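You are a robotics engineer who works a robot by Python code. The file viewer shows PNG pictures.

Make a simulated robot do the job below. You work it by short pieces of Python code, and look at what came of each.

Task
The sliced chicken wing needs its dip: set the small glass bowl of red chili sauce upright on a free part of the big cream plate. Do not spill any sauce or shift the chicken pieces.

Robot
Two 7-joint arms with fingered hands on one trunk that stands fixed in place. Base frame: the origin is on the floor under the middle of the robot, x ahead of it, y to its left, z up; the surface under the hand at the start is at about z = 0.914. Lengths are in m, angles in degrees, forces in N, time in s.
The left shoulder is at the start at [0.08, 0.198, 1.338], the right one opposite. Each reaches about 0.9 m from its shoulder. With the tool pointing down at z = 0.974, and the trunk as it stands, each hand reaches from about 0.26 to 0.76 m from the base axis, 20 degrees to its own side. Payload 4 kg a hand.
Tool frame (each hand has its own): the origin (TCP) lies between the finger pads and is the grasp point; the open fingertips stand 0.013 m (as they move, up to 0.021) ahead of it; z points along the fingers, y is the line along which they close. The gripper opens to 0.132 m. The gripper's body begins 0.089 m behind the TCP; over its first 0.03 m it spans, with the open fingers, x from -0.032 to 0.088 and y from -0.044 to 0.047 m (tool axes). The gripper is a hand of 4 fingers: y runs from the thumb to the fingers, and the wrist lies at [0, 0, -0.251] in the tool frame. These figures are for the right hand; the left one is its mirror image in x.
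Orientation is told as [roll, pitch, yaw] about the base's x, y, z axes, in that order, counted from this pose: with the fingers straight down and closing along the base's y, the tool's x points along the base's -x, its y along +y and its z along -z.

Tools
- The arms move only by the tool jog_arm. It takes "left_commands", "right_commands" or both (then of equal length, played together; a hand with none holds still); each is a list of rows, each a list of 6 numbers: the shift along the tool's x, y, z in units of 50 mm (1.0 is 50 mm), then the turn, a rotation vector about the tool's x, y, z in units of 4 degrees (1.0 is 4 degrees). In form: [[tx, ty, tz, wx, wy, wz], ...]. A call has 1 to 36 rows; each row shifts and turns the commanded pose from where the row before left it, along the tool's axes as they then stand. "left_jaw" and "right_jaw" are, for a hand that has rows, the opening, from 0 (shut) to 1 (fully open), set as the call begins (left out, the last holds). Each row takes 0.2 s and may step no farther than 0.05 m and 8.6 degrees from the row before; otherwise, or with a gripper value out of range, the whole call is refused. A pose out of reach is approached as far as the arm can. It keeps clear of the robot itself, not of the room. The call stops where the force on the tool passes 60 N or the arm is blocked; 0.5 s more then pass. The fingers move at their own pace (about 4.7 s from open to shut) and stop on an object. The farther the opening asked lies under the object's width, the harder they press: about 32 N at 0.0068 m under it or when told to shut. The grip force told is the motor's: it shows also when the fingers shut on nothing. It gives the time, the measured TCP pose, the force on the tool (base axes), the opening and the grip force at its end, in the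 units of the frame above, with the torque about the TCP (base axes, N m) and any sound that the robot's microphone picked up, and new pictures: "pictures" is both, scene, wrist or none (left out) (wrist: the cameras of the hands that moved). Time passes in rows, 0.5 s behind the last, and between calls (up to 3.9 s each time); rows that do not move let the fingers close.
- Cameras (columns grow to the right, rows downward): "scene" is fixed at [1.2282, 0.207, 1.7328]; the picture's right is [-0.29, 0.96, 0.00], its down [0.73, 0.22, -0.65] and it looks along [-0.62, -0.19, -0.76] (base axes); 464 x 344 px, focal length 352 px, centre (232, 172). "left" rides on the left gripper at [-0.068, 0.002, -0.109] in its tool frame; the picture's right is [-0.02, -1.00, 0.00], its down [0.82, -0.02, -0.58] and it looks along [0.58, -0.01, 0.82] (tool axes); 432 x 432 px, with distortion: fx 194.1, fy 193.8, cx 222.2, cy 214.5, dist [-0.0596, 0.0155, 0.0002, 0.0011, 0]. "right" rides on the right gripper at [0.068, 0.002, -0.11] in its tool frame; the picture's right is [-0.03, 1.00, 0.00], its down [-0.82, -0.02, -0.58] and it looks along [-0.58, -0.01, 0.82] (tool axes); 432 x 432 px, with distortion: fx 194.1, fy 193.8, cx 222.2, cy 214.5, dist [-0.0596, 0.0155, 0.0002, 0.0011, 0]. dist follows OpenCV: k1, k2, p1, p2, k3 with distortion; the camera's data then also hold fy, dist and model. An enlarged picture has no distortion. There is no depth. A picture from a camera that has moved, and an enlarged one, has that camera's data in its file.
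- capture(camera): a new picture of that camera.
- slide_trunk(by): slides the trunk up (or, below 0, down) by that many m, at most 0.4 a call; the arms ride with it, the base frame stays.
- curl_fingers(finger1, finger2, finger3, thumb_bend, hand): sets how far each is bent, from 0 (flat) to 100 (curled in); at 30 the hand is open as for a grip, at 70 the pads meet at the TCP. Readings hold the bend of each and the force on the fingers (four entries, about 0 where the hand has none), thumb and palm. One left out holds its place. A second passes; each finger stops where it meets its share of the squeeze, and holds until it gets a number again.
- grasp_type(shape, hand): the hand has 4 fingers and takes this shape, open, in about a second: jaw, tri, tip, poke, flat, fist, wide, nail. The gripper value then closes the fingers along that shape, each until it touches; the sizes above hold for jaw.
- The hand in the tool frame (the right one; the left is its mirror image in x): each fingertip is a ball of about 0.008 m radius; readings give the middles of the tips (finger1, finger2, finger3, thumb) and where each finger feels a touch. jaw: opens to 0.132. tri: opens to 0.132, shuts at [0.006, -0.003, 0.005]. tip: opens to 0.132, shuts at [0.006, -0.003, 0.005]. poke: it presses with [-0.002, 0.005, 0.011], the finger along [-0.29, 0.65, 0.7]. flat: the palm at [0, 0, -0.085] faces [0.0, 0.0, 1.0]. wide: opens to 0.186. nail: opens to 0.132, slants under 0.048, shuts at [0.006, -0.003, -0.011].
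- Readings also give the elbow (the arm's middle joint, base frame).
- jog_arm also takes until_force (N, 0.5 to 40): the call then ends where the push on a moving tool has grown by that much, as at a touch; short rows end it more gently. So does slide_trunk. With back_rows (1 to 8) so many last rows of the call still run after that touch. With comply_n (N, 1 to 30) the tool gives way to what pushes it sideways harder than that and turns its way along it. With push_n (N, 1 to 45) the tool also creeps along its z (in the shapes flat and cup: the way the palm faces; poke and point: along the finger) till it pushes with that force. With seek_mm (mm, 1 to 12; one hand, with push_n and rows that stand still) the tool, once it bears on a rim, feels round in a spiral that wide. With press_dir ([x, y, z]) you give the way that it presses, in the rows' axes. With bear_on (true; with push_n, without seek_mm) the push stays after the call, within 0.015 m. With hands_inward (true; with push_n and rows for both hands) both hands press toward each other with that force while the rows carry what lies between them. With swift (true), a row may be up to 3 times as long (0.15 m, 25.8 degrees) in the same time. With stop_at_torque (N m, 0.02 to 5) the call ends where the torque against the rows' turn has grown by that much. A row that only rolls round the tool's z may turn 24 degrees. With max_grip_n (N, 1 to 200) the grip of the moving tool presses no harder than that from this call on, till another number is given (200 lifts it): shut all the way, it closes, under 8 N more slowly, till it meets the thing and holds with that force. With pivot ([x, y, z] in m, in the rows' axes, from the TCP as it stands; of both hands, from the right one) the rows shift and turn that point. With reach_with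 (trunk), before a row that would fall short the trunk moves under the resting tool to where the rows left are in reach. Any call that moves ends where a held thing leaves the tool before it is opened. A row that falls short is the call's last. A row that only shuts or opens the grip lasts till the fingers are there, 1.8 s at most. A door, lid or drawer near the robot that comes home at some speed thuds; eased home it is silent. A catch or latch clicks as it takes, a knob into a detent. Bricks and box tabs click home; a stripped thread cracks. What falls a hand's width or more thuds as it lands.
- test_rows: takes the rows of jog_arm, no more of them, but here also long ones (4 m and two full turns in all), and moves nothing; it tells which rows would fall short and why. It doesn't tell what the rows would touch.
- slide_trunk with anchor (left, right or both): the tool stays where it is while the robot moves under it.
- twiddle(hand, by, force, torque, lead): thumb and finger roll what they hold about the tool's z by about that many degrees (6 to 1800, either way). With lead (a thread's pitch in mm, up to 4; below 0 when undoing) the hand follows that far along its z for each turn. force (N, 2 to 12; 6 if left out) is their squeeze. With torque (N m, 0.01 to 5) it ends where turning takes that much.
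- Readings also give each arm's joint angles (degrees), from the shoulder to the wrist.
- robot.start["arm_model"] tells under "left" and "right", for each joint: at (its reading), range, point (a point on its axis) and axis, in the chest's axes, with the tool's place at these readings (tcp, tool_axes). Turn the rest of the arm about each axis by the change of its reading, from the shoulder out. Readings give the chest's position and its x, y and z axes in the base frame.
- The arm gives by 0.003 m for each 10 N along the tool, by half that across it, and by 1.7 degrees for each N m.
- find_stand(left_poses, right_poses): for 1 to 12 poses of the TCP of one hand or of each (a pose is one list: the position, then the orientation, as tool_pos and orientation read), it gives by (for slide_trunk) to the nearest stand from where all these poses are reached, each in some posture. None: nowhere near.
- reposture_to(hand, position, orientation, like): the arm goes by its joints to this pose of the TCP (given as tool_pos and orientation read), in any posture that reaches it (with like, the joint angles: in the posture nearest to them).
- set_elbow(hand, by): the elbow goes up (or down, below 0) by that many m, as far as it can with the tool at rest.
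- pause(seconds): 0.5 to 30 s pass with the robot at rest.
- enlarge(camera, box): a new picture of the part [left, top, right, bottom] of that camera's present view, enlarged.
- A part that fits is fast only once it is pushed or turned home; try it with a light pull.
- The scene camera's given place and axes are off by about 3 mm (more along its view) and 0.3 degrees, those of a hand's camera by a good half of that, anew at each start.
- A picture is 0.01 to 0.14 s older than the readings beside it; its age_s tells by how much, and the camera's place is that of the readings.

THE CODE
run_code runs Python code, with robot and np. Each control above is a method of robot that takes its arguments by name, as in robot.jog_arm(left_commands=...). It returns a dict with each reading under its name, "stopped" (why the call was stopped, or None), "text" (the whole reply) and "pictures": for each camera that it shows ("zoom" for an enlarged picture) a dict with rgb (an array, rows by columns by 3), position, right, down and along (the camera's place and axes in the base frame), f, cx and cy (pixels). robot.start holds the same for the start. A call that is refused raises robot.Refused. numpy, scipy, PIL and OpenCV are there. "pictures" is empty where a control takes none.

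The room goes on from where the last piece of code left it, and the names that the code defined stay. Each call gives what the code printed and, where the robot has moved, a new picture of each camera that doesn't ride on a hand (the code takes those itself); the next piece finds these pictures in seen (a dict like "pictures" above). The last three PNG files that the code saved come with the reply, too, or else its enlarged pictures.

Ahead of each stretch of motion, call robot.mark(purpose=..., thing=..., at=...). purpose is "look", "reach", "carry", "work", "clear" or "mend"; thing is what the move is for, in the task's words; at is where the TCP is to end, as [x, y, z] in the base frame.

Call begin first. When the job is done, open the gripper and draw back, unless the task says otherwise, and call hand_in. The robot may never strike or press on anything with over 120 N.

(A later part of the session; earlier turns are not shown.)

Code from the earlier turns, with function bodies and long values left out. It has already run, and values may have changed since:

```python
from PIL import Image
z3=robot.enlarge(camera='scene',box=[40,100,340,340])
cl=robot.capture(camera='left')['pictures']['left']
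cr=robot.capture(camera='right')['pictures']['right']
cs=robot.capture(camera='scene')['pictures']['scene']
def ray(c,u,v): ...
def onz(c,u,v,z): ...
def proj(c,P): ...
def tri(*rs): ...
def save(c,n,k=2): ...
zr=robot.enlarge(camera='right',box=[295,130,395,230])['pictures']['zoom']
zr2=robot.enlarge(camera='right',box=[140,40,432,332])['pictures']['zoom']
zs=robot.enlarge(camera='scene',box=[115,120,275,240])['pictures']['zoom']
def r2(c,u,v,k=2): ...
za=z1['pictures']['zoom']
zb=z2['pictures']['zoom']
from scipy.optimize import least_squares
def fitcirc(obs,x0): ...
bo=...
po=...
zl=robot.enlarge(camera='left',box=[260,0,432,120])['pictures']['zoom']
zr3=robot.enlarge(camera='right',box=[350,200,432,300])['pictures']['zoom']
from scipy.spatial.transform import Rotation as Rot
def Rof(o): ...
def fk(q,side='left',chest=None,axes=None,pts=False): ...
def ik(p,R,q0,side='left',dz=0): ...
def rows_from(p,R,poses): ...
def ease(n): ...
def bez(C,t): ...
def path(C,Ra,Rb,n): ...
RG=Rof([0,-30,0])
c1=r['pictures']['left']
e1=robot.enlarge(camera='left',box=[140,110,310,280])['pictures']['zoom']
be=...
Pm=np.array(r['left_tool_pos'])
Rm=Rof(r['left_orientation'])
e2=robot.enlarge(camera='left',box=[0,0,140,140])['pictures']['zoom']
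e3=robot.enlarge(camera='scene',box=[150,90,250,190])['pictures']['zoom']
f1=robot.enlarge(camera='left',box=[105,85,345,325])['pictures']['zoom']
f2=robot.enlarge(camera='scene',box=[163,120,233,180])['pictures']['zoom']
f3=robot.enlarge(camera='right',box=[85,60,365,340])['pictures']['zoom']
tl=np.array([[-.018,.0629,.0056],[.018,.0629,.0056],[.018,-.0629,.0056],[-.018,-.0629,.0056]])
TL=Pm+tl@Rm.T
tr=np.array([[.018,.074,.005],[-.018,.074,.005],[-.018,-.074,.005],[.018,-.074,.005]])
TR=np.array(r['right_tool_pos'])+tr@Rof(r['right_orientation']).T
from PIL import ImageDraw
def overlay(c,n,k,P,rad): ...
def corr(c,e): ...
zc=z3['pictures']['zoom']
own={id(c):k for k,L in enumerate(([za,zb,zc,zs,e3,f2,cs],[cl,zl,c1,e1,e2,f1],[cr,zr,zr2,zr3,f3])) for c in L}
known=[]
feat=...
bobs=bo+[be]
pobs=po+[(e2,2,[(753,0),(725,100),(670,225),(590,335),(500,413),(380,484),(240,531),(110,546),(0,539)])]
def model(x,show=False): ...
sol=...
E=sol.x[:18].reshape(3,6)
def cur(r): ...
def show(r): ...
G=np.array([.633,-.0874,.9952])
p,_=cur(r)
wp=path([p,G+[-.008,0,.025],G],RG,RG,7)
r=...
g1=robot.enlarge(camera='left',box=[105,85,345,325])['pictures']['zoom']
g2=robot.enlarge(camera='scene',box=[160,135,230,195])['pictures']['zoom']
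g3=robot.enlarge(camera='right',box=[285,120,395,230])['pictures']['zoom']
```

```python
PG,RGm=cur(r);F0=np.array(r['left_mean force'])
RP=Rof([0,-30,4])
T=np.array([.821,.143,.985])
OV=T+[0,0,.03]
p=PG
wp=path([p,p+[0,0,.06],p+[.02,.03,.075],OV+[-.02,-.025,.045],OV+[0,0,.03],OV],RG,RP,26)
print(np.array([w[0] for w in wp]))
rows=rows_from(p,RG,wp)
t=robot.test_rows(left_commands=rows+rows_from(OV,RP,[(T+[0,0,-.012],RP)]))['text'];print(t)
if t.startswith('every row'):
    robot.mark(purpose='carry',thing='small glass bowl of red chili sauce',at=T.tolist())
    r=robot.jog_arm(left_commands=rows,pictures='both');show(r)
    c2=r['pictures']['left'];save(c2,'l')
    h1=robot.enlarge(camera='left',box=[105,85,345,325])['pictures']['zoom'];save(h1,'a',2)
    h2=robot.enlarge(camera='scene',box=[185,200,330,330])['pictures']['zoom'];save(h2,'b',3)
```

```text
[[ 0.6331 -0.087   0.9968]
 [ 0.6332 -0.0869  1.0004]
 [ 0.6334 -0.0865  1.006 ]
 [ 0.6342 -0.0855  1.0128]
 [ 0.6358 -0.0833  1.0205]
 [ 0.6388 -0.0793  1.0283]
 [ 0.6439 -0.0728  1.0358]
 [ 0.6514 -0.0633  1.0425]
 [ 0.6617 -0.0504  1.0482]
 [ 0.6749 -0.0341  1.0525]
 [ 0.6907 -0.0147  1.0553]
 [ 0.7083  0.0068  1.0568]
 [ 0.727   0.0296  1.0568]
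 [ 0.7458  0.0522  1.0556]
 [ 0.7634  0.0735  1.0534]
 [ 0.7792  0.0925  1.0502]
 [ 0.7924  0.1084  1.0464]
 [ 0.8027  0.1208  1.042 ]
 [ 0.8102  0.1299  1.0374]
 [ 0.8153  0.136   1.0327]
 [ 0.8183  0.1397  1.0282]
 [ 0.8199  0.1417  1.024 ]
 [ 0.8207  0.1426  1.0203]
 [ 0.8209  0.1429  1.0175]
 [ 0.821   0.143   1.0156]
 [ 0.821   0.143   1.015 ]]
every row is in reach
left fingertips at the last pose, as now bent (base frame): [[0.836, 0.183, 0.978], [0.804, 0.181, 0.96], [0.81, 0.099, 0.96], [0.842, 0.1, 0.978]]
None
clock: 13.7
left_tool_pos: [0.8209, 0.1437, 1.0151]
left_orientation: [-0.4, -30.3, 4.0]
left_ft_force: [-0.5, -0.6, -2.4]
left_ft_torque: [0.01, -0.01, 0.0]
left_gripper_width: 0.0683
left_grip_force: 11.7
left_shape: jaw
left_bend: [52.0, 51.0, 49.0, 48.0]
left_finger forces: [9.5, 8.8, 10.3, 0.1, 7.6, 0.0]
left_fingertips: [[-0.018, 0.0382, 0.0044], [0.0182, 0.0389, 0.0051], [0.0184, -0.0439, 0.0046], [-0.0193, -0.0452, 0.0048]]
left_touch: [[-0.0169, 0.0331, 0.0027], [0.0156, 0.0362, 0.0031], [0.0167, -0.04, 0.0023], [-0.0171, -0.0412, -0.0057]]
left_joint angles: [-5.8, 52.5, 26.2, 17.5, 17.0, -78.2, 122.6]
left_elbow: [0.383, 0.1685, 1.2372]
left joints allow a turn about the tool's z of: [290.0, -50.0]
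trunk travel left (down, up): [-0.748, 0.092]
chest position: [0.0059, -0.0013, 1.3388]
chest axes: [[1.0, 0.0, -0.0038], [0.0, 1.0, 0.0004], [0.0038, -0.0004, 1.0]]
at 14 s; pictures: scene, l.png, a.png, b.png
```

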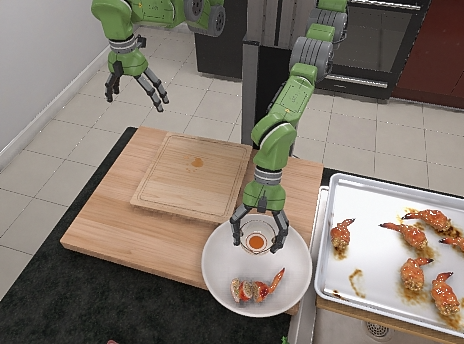

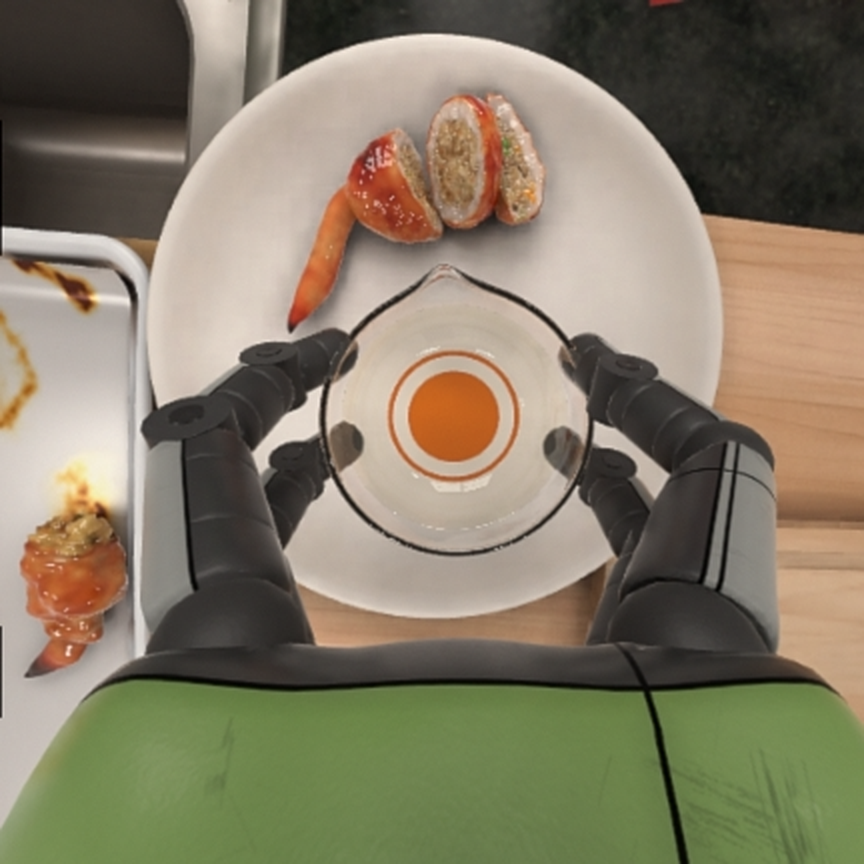

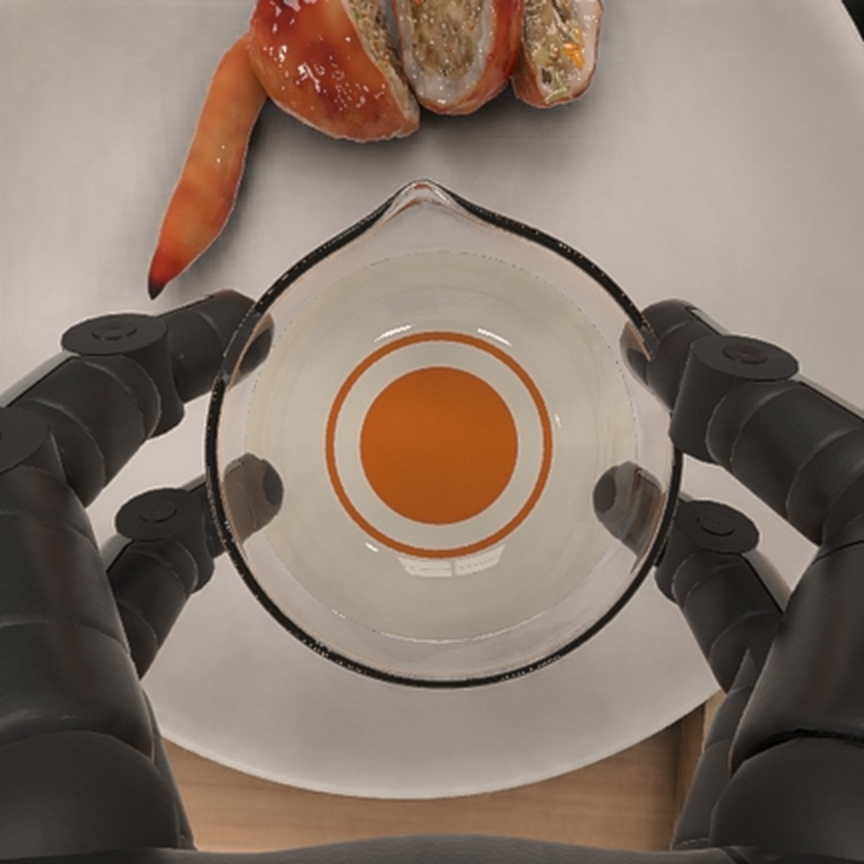

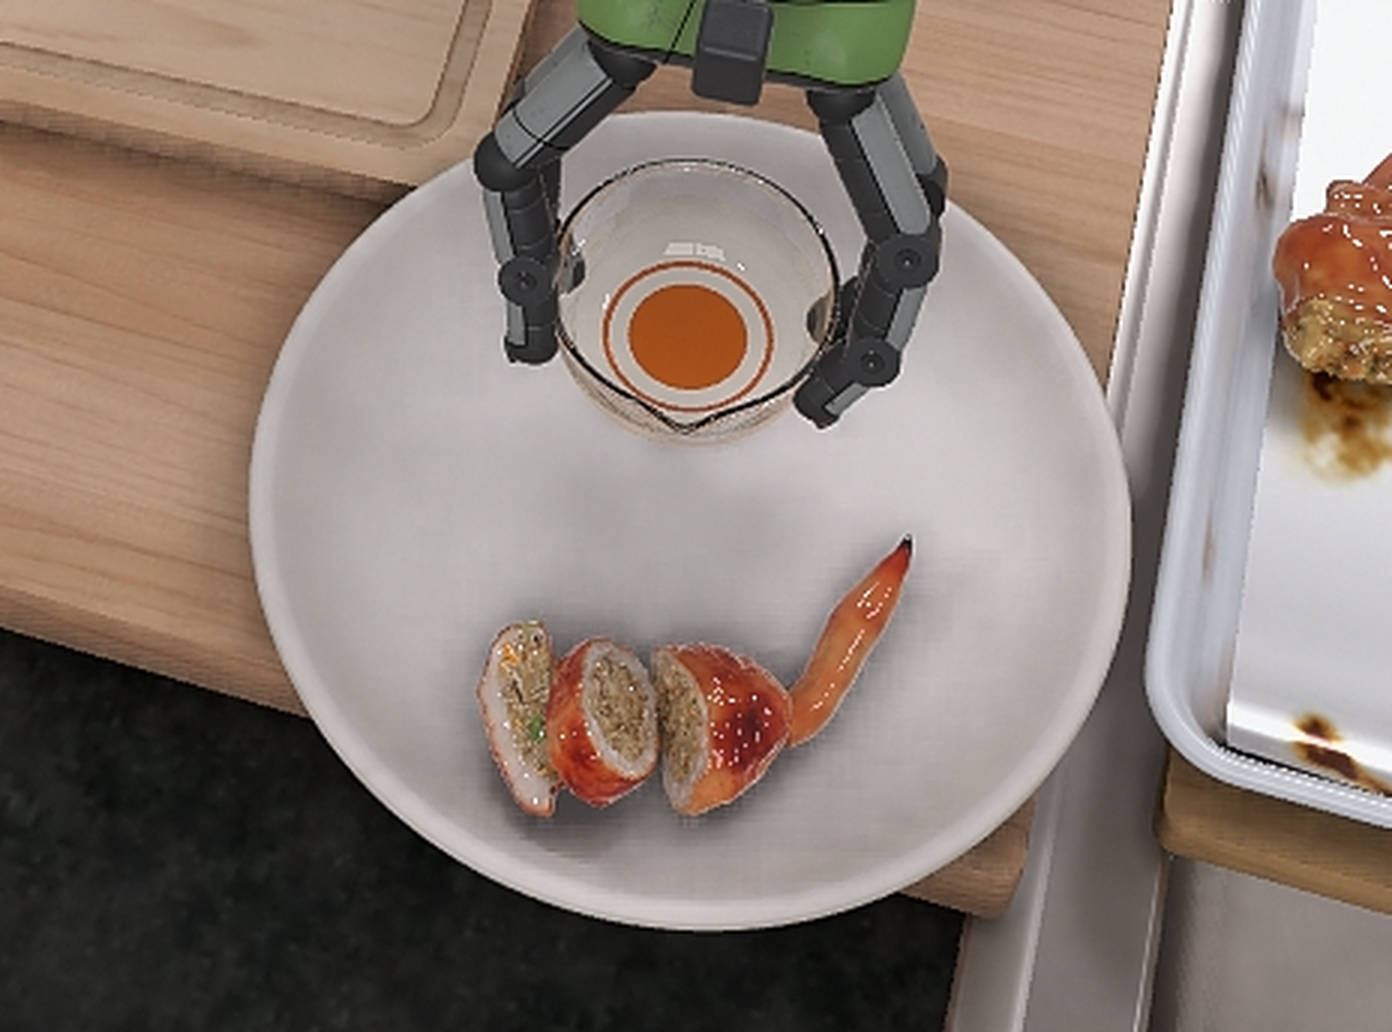

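```python
zs_=[1.011,1.006,1.001,.996,.992,.989,.9865,.9845,.9825,.9805,.9785,.9765,.9745]
wp=[(np.array([OV[0],OV[1],z]),RP) for z in zs_]
r=robot.jog_arm(left_commands=rows_from(OV,RP,wp),until_force=2.5,pictures='both');show(r)
c3=r['pictures']['left'];save(c3,'l')
i1=robot.enlarge(camera='left',box=[105,85,345,325])['pictures']['zoom'];save(i1,'a',2)
i2=robot.enlarge(camera='scene',box=[185,200,330,330])['pictures']['zoom'];save(i2,'b',3)
```

```text
stopped in row 10 (left hand): the force on the tool changed by as much as was asked; the commanded pose now lies on the row's line, as far along as the tool got
clock: 16.2
left_tool_pos: [0.8196, 0.1425, 0.9865]
left_orientation: [-0.3, -30.2, 4.0]
left_ft_force: [1.1, -0.2, -1.0]
left_ft_torque: [0.0, -0.01, 0.02]
left_gripper_width: 0.0685
left_grip_force: 11.6
left_shape: jaw
left_bend: [52.0, 51.0, 49.0, 48.0]
left_finger forces: [10.1, 8.9, 10.9, 0.1, 7.7, 0.0]
left_fingertips: [[-0.018, 0.0382, 0.0044], [0.0182, 0.0389, 0.0051], [0.0177, -0.0427, 0.0045], [-0.0193, -0.0452, 0.0048]]
left_touch: [[-0.0163, 0.0326, 0.0027], [0.0155, 0.0355, 0.0025], [0.0157, -0.0394, 0.0036], [-0.0175, -0.0409, -0.006]]
left_joint angles: [-5.8, 53.8, 21.5, 16.9, 15.2, -73.4, 121.3]
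left_elbow: [0.3875, 0.1653, 1.23]
left joints allow a turn about the tool's z of: [290.0, -50.0]
trunk travel left (down, up): [-0.747, 0.093]
chest position: [0.006, -0.0013, 1.3387]
chest axes: [[1.0, 0.0, -0.0039], [0.0, 1.0, 0.0004], [0.0039, -0.0004, 1.0]]
stopped in row 10 (left hand): the force on the tool changed by as much as was asked; the commanded pose now lies on the row's line, as far along as the tool got
at 16 s; pictures: scene, l.png, a.png, b.png
```

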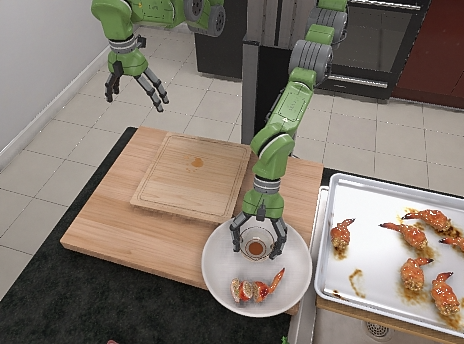

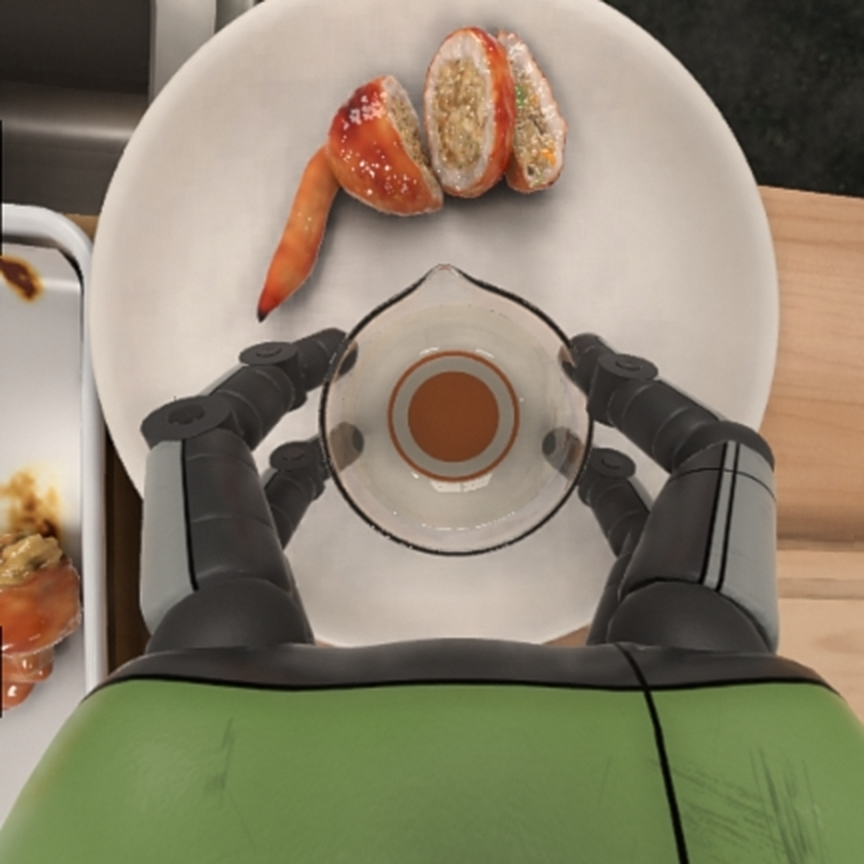

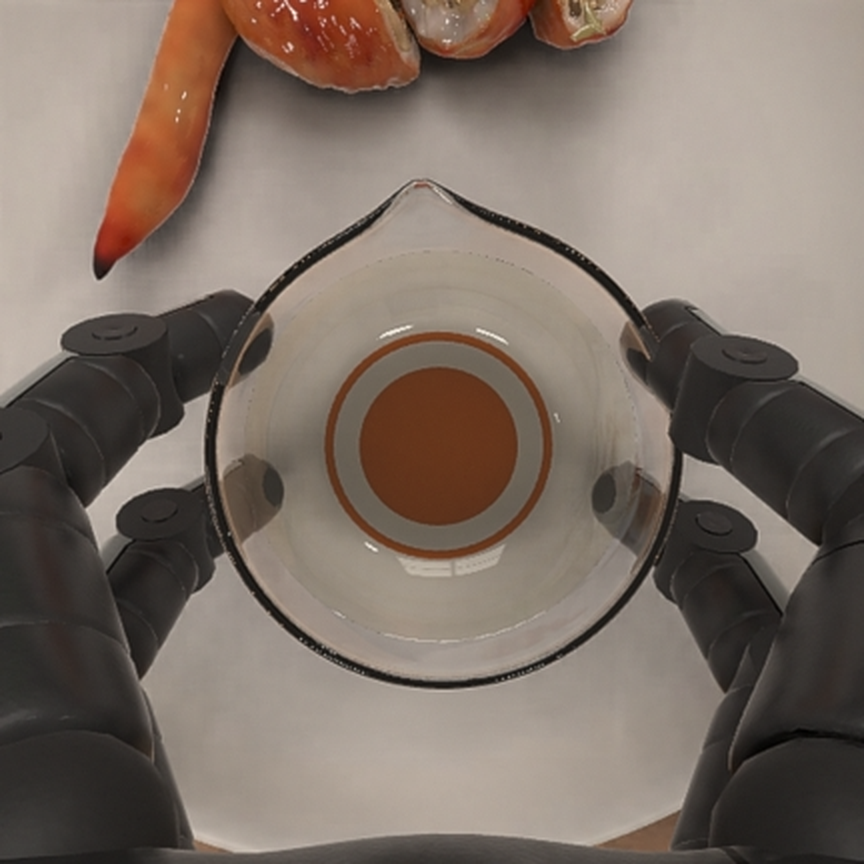

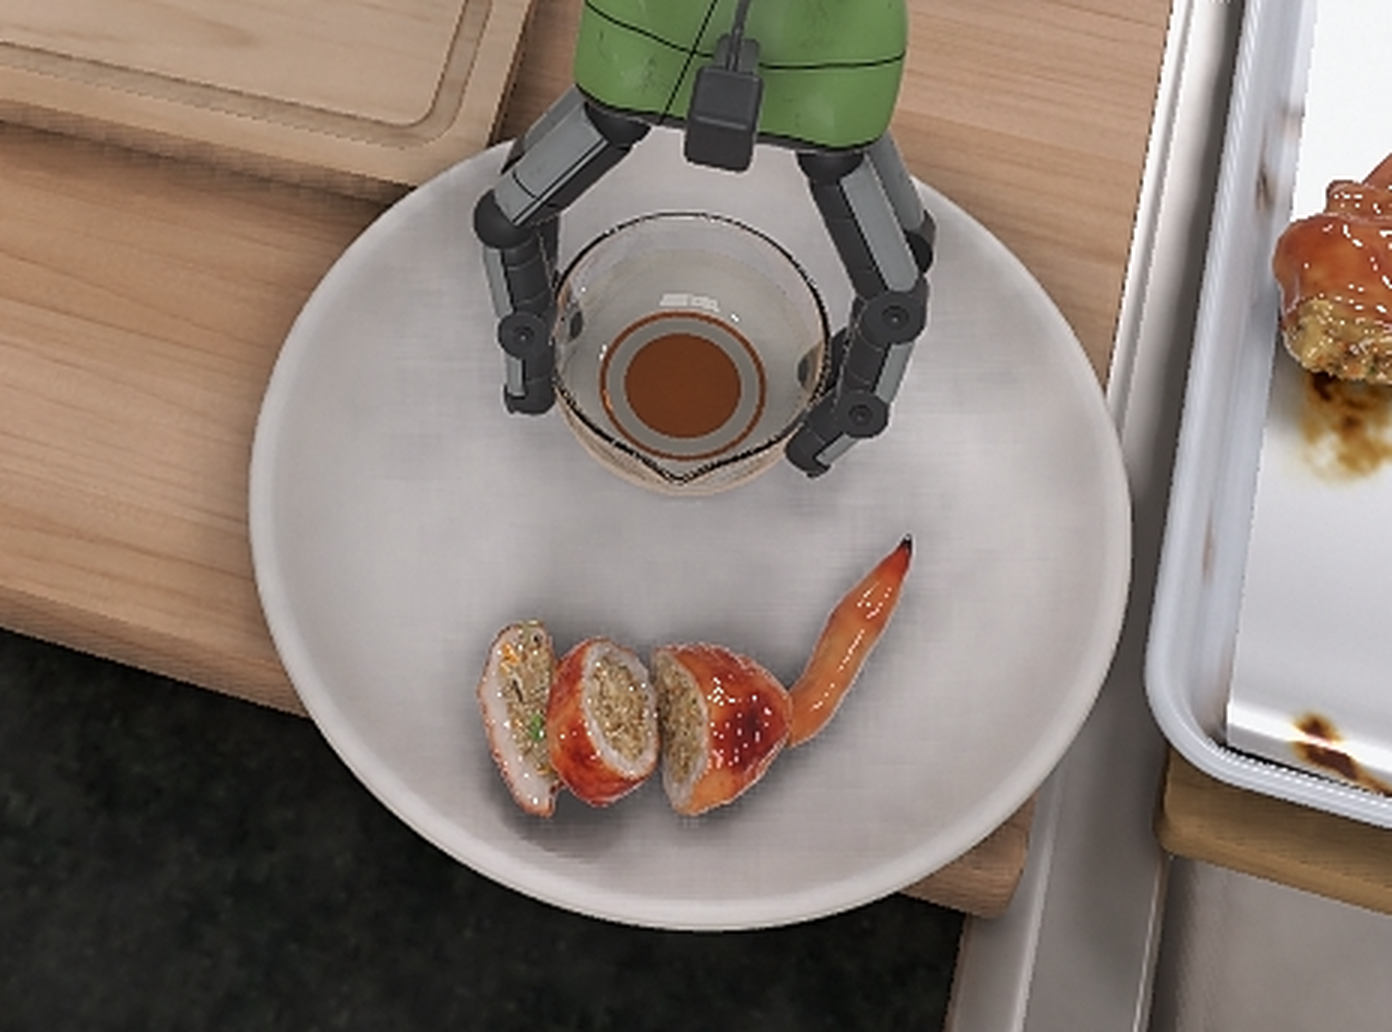

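```python
p,_=cur(r)
END=np.array([.70,.16,1.14])
wp=path([p,p+[-.015,0,.08],END],RP,RP,12)
rows=rows_from(p,RP,wp)
t=robot.test_rows(left_commands=rows)['text'];print(t)
robot.mark(purpose='clear',thing='small glass bowl of red chili sauce',at=END.tolist())
r=robot.jog_arm(left_commands=[[0]*6],left_jaw=0.76);show(r)
if t.startswith('every row') and r['left_gripper_width']>.092 and max(r['left_finger forces'])<.6:
    r=robot.jog_arm(left_commands=rows,pictures='both');show(r)
c4=robot.capture(camera='left')['pictures']['left'];save(c4,'l')
j2=robot.enlarge(camera='scene',box=[185,200,330,330])['pictures']['zoom'];save(j2,'b',3)
j3=robot.enlarge(camera='scene',box=[115,120,275,240])['pictures']['zoom'];save(j3,'c',2)
```

```text
every row is in reach
left fingertips at the last pose, as now bent (base frame): [[0.716, 0.2, 1.144], [0.685, 0.199, 1.126], [0.69, 0.117, 1.126], [0.722, 0.117, 1.144]]
None
clock: 17.7
left_tool_pos: [0.8194, 0.1422, 0.985]
left_orientation: [-0.3, -30.3, 4.0]
left_ft_force: [-0.2, -1.1, 0.6]
left_mean force: [0.01, 0.06, -0.31]
left_ft_torque: [0.03, -0.03, 0.01]
left_gripper_width: 0.0995
left_grip_force: 0.1
left_shape: jaw
left_bend: [40.0, 40.0, 40.0, 40.0]
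left_finger forces: [0.0, 0.0, 0.0, 0.0, 0.1, 0.1]
left_fingertips: [[-0.0178, 0.059, 0.0047], [0.0182, 0.0586, 0.0049], [0.0181, -0.0575, 0.0049], [-0.0188, -0.058, 0.0047]]
left_joint angles: [-5.8, 53.3, 21.9, 17.1, 15.2, -73.5, 121.4]
left_elbow: [0.3836, 0.1664, 1.23]
left joints allow a turn about the tool's z of: [290.0, -50.0]
trunk travel left (down, up): [-0.747, 0.093]
chest position: [0.0057, -0.0013, 1.3388]
chest axes: [[1.0, 0.0, -0.0036], [0.0, 1.0, 0.0004], [0.0036, -0.0004, 1.0]]
None
clock: 21.2
left_tool_pos: [0.6994, 0.1599, 1.14]
left_orientation: [0.2, -30.0, 3.8]
left_ft_force: [0.4, 0.7, -0.2]
left_ft_torque: [0.0, 0.02, 0.04]
left_gripper_width: 0.0991
left_grip_force: 0.0
left_shape: jaw
left_bend: [40.0, 40.0, 40.0, 40.0]
left_finger forces: [0.0, 0.0, 0.0, 0.1, 0.0, 0.1]
left_fingertips: [[-0.0178, 0.059, 0.0047], [0.0182, 0.0586, 0.0049], [0.0181, -0.0575, 0.0049], [-0.0188, -0.058, 0.0047]]
left_joint angles: [-5.3, 17.8, 76.2, 28.7, 32.8, -113.7, 135.1]
left_elbow: [0.2943, 0.1755, 1.2259]
left joints allow a turn about the tool's z of: [320.0, -40.0]
trunk travel left (down, up): [-0.747, 0.093]
chest position: [0.0038, -0.0016, 1.3381]
chest axes: [[1.0, 0.0, -0.0031], [0.0, 1.0, 0.0003], [0.0031, -0.0003, 1.0]]
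at 21 s; pictures: scene, l.png, b.png, c.png
```

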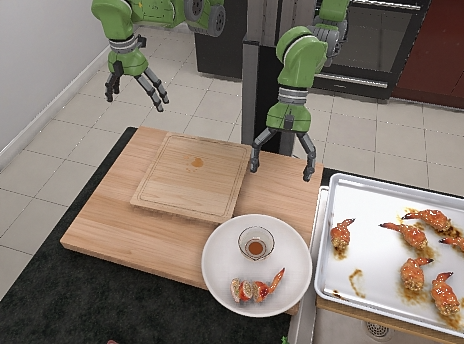

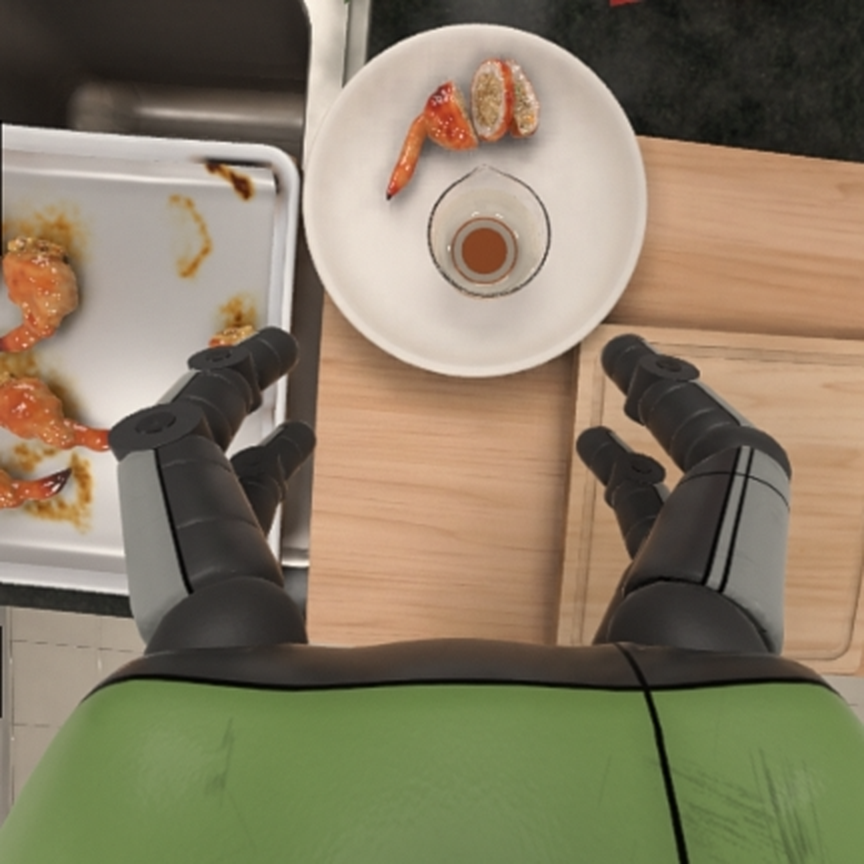

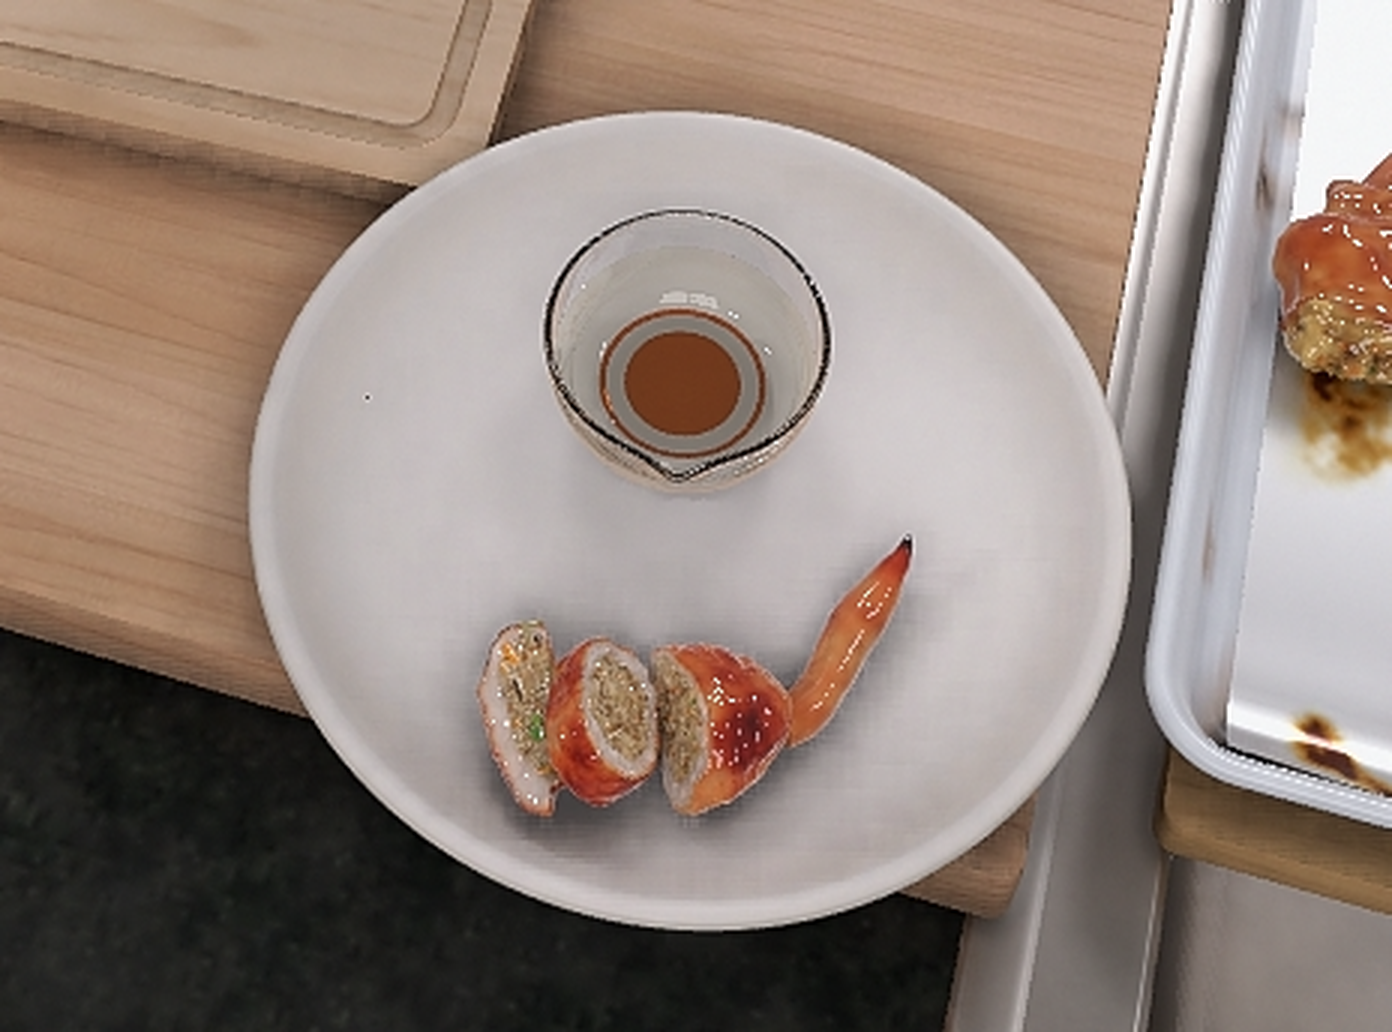

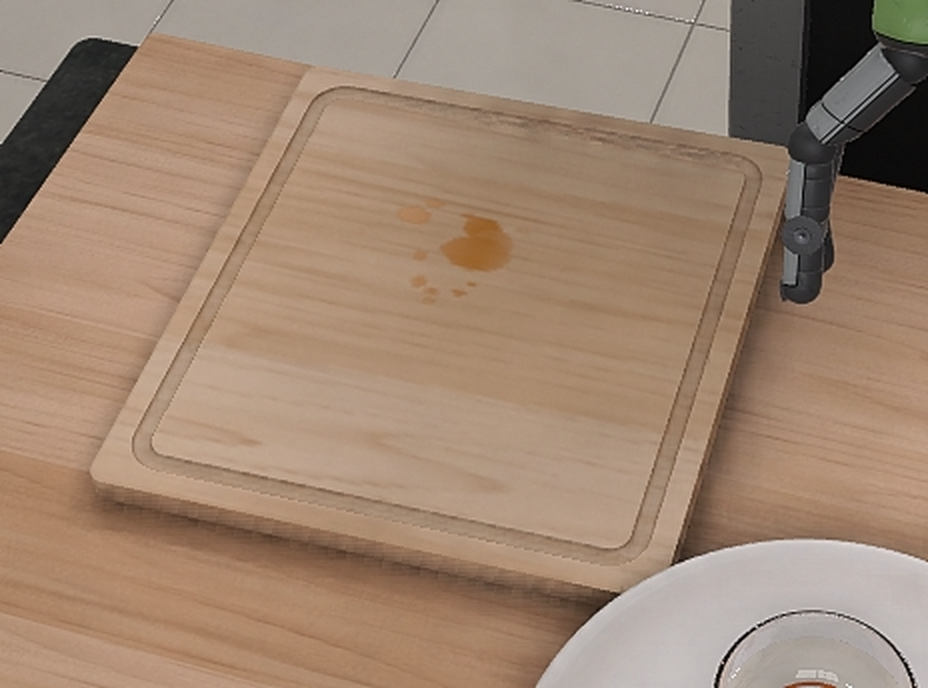

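Request:
hand_in()

```text
Handed in.
```

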